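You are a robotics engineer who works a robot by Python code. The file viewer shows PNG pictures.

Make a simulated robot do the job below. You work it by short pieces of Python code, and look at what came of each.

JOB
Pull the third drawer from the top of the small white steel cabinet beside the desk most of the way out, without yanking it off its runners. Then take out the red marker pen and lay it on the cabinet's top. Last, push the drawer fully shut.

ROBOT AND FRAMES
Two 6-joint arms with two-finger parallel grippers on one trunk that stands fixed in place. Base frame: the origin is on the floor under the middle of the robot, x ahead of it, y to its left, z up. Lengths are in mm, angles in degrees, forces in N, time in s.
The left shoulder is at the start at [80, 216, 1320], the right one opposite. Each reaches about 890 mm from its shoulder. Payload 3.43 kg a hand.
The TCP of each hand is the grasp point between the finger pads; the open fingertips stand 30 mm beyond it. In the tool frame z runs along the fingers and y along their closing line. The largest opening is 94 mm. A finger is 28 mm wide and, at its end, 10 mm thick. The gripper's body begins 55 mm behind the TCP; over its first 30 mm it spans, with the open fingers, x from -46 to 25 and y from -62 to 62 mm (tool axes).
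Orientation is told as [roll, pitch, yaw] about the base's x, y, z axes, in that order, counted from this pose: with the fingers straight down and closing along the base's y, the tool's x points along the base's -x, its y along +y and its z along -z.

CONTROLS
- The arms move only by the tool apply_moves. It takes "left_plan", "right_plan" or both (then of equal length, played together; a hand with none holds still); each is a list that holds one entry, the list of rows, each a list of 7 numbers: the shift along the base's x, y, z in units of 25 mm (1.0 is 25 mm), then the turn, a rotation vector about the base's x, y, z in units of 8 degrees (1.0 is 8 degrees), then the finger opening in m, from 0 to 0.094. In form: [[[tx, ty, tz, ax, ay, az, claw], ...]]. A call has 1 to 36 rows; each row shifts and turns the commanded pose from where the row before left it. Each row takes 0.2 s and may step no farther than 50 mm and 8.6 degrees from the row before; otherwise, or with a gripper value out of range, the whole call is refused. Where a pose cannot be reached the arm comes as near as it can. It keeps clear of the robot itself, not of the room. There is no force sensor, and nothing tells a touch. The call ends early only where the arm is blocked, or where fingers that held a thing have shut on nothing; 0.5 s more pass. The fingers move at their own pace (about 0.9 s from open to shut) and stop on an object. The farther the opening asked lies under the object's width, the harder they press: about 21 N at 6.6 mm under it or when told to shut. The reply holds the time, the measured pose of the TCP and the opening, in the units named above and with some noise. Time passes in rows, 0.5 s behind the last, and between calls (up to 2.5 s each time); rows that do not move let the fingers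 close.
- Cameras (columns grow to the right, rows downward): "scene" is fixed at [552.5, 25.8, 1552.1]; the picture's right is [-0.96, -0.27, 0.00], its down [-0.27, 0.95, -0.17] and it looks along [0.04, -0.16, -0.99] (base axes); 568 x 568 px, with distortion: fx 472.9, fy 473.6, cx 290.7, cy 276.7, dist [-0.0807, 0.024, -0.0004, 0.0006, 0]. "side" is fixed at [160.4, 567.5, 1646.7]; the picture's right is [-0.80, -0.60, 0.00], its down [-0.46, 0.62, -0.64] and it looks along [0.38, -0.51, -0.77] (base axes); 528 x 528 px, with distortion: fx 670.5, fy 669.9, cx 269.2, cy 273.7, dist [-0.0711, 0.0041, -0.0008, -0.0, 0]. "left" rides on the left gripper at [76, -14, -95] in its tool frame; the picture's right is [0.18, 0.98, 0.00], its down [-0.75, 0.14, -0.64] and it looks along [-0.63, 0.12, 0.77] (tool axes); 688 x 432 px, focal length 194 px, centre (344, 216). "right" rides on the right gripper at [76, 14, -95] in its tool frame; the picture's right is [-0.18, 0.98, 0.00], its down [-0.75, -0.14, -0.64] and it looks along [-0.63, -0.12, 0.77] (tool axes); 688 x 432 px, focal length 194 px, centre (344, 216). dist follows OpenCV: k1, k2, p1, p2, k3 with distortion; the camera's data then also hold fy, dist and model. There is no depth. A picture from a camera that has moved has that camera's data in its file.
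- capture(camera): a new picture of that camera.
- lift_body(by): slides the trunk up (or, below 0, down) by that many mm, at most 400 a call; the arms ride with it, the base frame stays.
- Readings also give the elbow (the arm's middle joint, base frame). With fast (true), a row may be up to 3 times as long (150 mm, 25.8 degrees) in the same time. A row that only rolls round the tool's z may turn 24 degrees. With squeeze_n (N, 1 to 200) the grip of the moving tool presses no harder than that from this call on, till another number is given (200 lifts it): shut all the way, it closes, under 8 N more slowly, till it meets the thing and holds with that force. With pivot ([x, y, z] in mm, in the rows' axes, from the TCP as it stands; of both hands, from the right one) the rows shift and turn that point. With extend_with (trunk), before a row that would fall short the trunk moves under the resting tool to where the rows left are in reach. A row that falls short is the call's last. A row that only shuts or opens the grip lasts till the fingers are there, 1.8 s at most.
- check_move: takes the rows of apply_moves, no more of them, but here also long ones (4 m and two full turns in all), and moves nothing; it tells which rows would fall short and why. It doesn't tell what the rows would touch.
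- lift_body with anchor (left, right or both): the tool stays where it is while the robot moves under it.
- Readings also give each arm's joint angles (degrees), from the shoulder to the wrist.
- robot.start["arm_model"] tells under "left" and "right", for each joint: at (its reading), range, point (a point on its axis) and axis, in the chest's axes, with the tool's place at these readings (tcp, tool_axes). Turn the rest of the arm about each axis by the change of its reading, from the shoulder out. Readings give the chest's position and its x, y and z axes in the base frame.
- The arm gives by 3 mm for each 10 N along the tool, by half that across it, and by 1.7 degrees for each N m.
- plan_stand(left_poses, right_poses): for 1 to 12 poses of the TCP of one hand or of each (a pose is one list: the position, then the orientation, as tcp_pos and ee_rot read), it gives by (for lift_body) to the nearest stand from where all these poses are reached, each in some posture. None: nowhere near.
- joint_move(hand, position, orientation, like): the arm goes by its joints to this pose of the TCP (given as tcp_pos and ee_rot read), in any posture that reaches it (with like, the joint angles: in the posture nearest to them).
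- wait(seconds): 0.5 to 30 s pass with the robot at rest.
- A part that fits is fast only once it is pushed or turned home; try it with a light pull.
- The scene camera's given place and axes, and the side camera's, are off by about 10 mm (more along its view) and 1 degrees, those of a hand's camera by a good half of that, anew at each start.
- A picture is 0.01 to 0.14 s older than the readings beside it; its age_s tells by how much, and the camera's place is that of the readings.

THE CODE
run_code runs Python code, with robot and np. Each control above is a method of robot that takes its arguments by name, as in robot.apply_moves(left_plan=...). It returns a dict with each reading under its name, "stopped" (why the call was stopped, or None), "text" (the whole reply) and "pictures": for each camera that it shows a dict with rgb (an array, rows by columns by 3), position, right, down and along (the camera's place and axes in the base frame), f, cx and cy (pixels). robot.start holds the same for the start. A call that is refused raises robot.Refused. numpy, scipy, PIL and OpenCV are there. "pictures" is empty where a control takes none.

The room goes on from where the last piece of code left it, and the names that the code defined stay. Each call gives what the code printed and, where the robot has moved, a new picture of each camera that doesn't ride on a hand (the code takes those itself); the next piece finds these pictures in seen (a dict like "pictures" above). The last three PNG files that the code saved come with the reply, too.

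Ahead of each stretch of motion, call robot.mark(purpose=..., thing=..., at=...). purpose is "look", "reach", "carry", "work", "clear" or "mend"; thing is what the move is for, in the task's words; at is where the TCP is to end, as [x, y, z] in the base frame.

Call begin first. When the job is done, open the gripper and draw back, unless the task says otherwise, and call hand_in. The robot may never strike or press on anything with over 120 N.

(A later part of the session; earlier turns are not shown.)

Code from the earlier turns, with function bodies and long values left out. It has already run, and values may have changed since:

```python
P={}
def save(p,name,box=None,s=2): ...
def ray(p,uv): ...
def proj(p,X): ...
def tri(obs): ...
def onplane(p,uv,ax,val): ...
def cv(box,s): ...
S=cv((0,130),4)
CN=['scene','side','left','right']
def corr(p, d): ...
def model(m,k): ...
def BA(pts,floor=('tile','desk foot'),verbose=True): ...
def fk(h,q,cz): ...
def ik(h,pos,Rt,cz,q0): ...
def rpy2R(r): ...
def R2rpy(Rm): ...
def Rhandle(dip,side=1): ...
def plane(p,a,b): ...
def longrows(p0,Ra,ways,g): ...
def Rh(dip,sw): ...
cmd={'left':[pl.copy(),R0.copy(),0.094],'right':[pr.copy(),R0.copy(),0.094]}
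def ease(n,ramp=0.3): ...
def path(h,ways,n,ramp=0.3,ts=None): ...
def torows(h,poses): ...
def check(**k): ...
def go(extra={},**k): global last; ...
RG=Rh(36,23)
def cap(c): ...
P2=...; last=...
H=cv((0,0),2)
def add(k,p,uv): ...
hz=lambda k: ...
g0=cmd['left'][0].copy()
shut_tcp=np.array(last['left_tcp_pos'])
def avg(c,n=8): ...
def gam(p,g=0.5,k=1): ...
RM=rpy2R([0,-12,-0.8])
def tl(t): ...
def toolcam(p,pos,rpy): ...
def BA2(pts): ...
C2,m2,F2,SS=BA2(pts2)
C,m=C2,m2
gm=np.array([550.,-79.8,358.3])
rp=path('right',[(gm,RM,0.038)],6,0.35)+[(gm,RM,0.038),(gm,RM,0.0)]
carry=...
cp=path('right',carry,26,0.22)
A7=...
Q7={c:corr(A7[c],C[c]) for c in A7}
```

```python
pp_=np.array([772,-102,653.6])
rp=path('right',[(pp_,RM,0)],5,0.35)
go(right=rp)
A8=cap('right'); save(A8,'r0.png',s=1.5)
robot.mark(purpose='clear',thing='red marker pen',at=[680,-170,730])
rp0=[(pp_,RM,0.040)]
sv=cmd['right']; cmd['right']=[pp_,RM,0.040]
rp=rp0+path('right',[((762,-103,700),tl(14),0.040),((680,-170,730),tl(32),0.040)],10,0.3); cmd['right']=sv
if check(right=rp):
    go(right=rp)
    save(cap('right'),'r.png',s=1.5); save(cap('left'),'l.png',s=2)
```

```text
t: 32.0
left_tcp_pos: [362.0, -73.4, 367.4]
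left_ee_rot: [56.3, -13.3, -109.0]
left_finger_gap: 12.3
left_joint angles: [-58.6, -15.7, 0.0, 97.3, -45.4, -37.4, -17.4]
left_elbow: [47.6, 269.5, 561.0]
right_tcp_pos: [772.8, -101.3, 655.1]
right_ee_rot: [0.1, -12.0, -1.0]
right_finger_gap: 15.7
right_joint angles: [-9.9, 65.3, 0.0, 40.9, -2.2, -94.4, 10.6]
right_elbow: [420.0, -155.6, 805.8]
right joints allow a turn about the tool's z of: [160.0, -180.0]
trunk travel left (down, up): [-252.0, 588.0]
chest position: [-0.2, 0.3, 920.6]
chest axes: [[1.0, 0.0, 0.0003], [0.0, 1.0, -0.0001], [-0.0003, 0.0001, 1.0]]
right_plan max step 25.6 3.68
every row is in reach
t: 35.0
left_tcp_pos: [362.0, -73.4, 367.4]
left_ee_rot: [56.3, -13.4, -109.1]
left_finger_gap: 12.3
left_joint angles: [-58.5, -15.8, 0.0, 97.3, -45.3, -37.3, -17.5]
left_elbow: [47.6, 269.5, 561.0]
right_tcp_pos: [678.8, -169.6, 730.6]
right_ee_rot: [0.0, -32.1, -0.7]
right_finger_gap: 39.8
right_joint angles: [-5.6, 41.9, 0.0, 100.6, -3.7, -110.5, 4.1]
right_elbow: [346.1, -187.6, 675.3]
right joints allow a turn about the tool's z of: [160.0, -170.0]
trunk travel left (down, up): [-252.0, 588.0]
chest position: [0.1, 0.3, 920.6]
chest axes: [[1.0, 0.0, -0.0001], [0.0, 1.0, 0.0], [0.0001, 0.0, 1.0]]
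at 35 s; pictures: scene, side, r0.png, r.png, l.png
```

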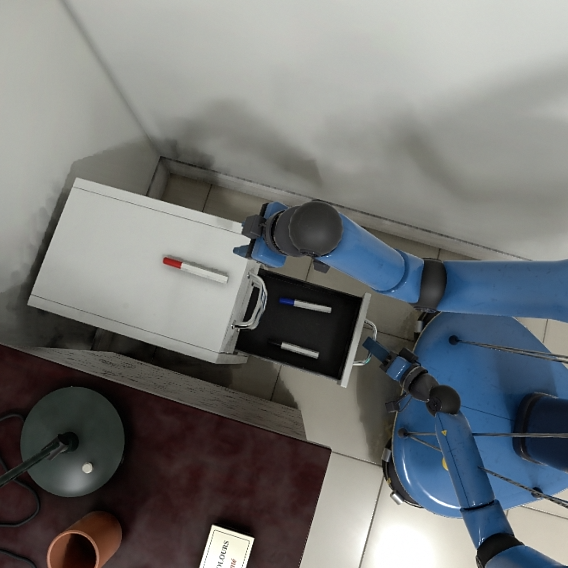

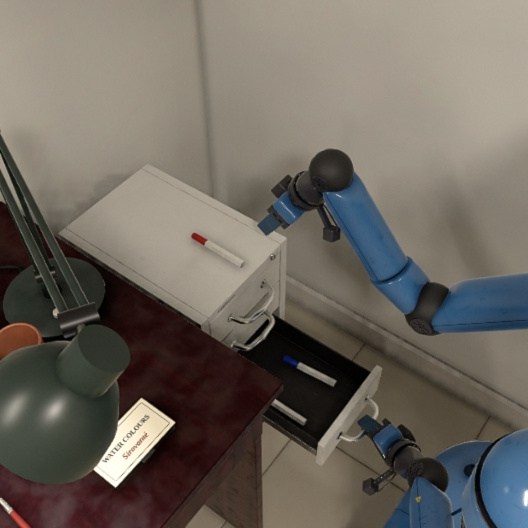

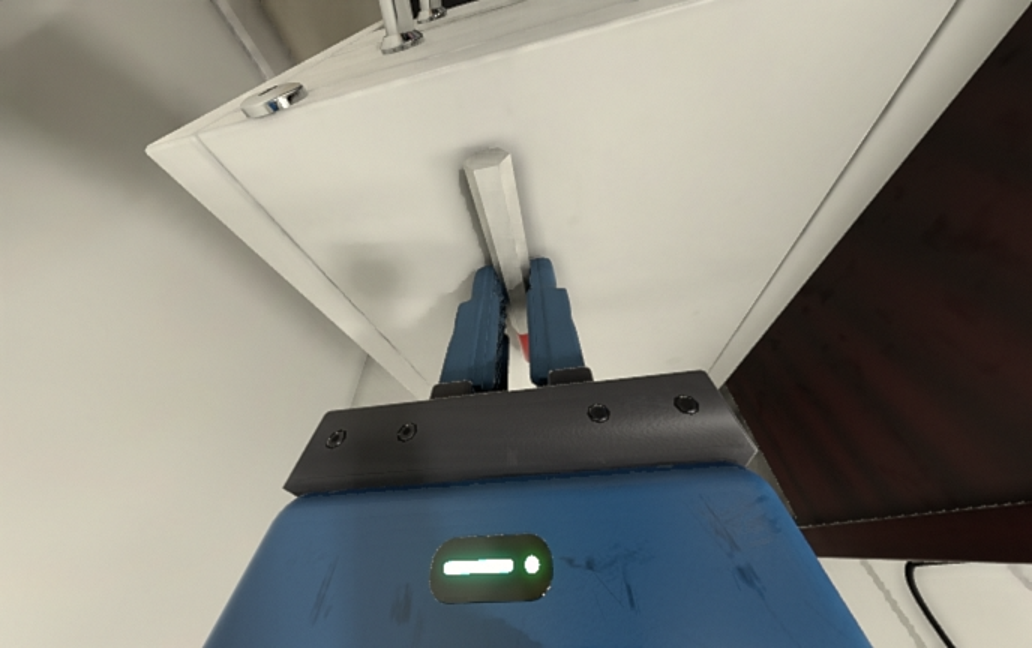

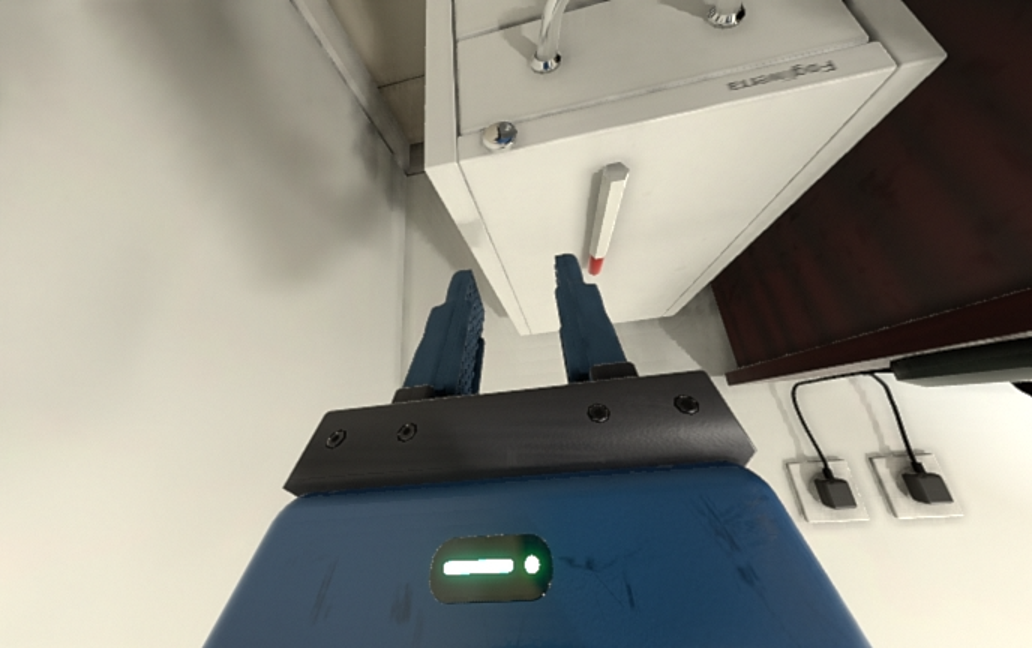

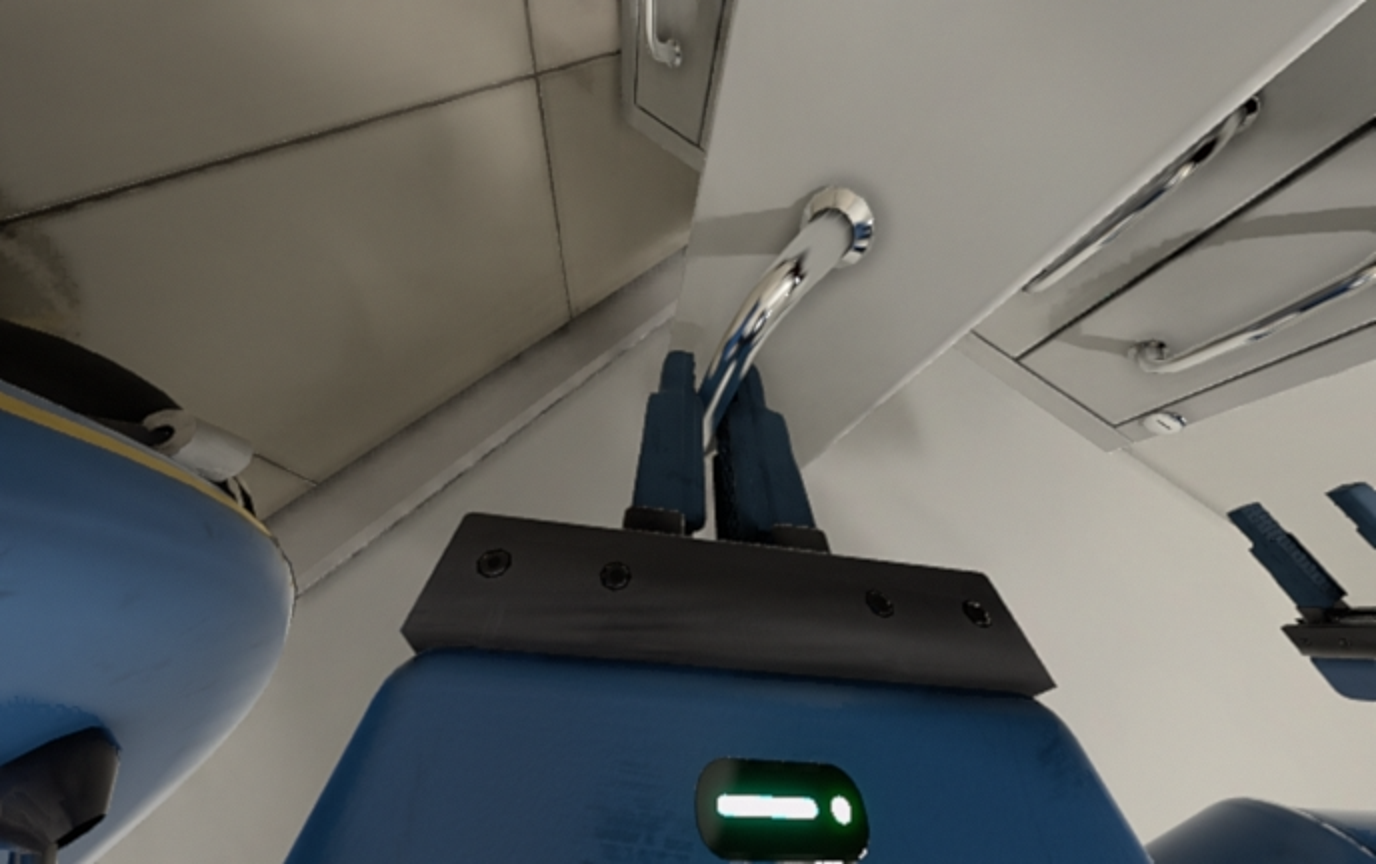

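```python
ge=g0+[3,0,-0.5]
lp=path('left',[(ge,RG,0.0)],22,0.35)
if check(left=lp):
    robot.mark(purpose='work',thing='third drawer from the top: push it fully shut',at=ge.round(1).tolist())
    go(left=lp)
    print('vs shut',np.array(last['left_tcp_pos'])-shut_tcp)
    A9=cap('left'); save(A9,'l.png')
```

```text
left_plan max step 19.7 0.0
every row is in reach
t: 39.6
left_tcp_pos: [639.5, -74.6, 366.7]
left_ee_rot: [56.2, -13.3, -109.1]
left_finger_gap: 12.3
left_joint angles: [-27.1, 20.2, 0.0, 55.4, 2.1, -18.4, -76.4]
left_elbow: [220.5, 142.9, 590.9]
right_tcp_pos: [678.5, -169.8, 730.6]
right_ee_rot: [-0.2, -32.0, -0.8]
right_finger_gap: 39.8
right_joint angles: [-5.6, 42.0, 0.0, 100.5, -3.8, -110.6, 4.1]
right_elbow: [350.0, -188.7, 673.7]
left joints allow a turn about the tool's z of: [100.0, -250.0]
trunk travel left (down, up): [-252.0, 588.0]
chest position: [-0.1, 0.3, 920.6]
chest axes: [[1.0, -0.0001, 0.0001], [0.0001, 1.0, -0.0001], [-0.0001, 0.0001, 1.0]]
vs shut [ 0.4 -0.6  0. ]
at 40 s; pictures: scene, side, l.png
```

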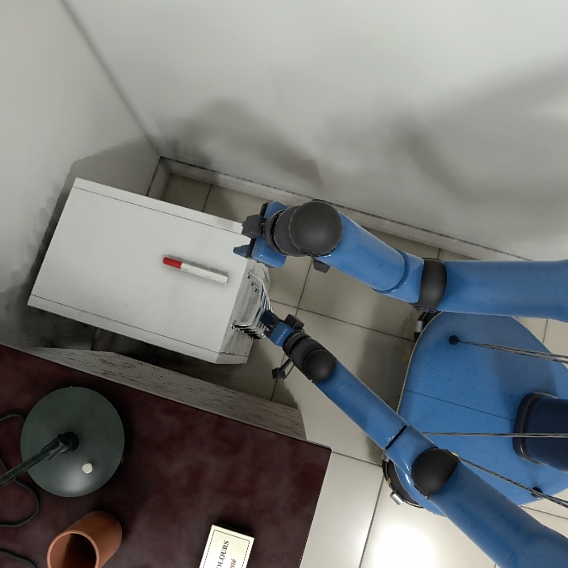

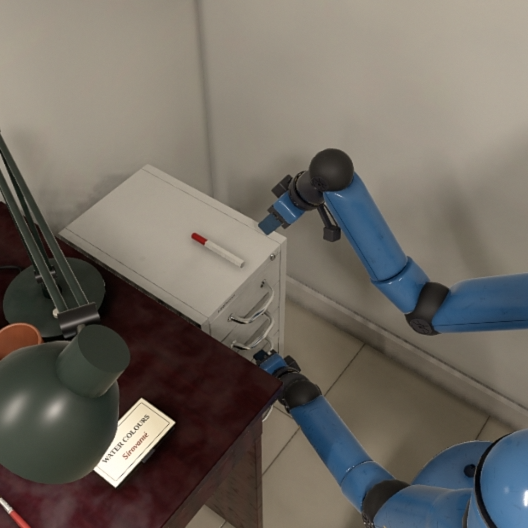

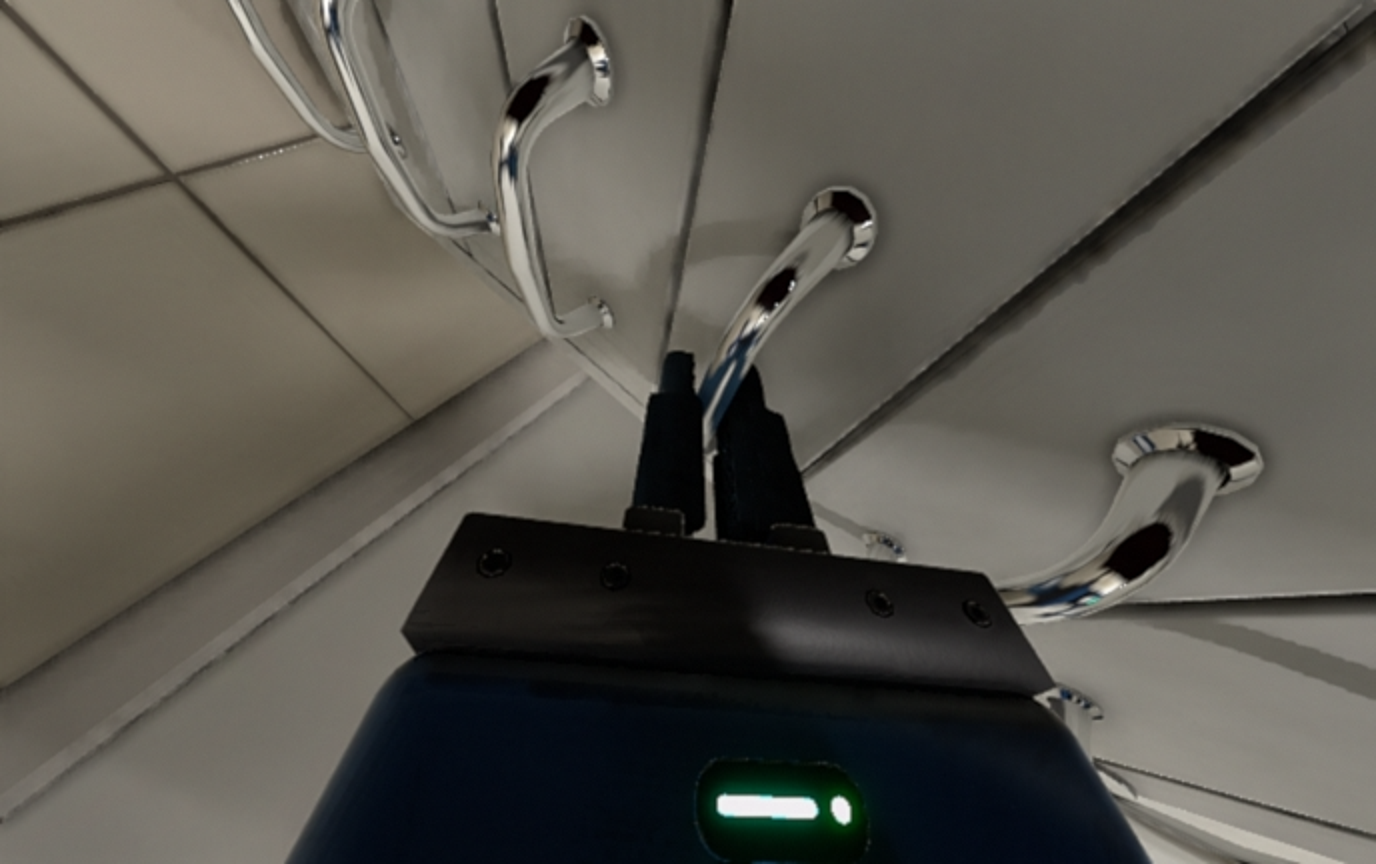

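```python
end=np.array([565.7,-49.7,418.5])
sv=cmd['left']; cmd['left']=[ge,RG,0.029]
lp=[(ge,RG,0.029)]+path('left',[(g0-RG[:,2]*42,RG,0.029),(end,RG,0.060)],9,0.3); cmd['left']=sv
if check(left=lp):
    robot.mark(purpose='clear',thing='handle of the third drawer from the top',at=end.tolist())
    go(left=lp)
    Z={c:avg(c,3) for c in CN}
    save(Z['left'],'l.png'); save(Z['side'],'d.png',(150,180,330,430),4)
    d=dict(Z['left']); d['rgb']=np.stack([Z['left']['rgb'].mean(2),P2['left']['rgb'].mean(2),P2['left']['rgb'].mean(2)],2); save(d,'cmp.png',(240,0,560,230),4)
```

```text
left_plan max step 15.2 0.0
every row is in reach
t: 42.3
left_tcp_pos: [566.4, -50.3, 416.7]
left_ee_rot: [56.0, -13.2, -109.1]
left_finger_gap: 58.8
left_joint angles: [-29.0, 4.2, 0.0, 86.7, -2.0, -33.9, -71.9]
left_elbow: [136.5, 185.6, 559.7]
right_tcp_pos: [678.9, -169.4, 730.3]
right_ee_rot: [-0.2, -32.0, -0.6]
right_finger_gap: 39.8
right_joint angles: [-5.6, 42.0, 0.0, 100.4, -3.8, -110.6, 4.1]
right_elbow: [350.0, -188.7, 673.7]
left joints allow a turn about the tool's z of: [100.0, -240.0]
trunk travel left (down, up): [-252.0, 588.0]
chest position: [0.2, 0.3, 920.6]
chest axes: [[1.0, 0.0, -0.0002], [0.0, 1.0, 0.0], [0.0002, 0.0, 1.0]]
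at 42 s; pictures: scene, side, l.png, d.png, cmp.png
```

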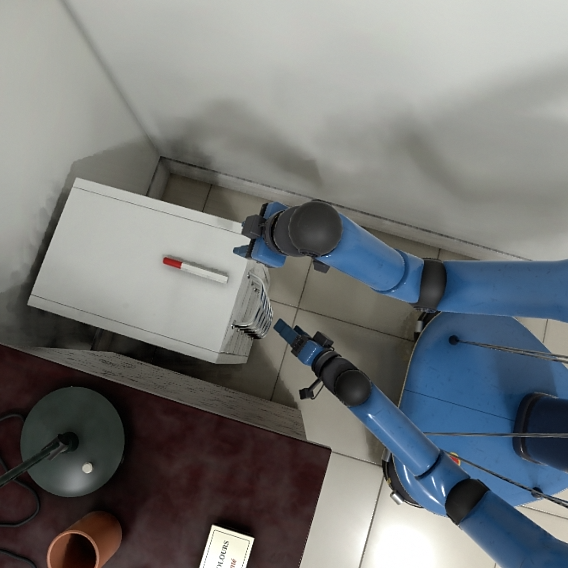

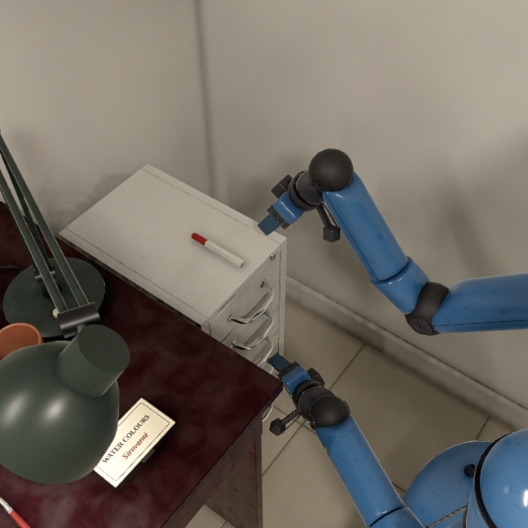

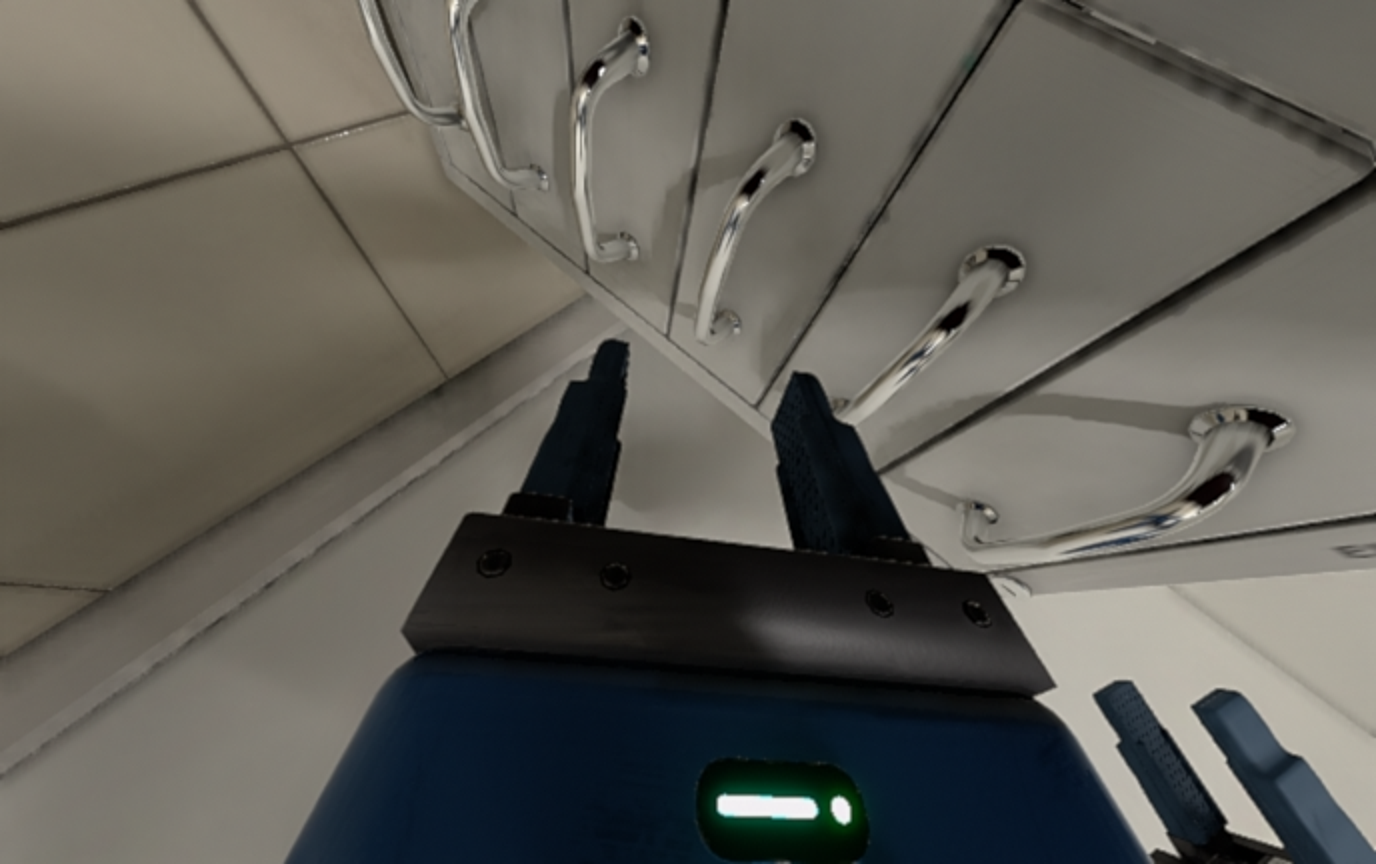

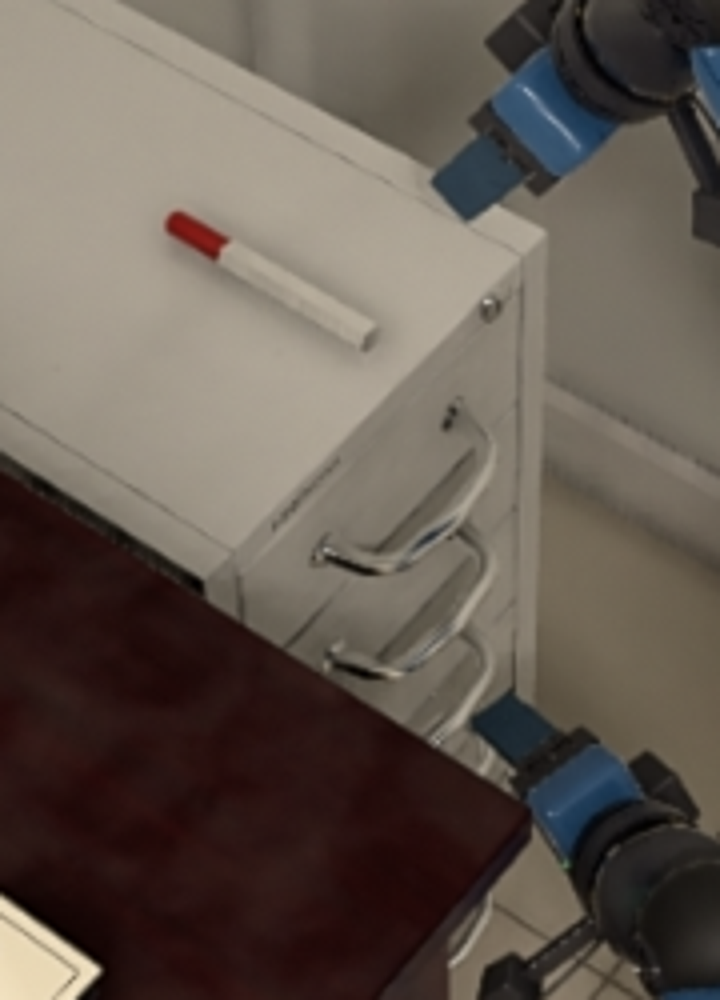

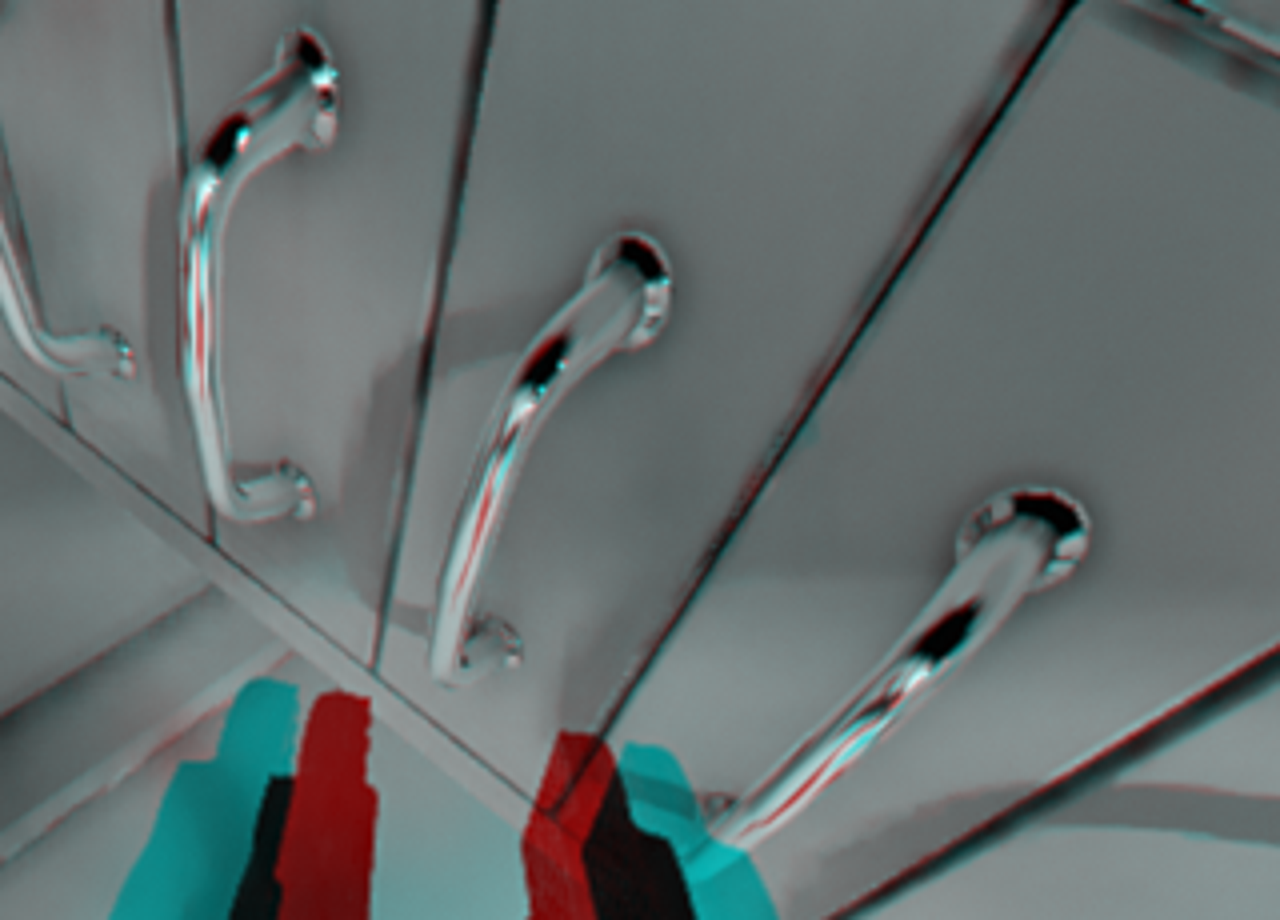

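Request:
hand_in()

```text
Handed in.
```

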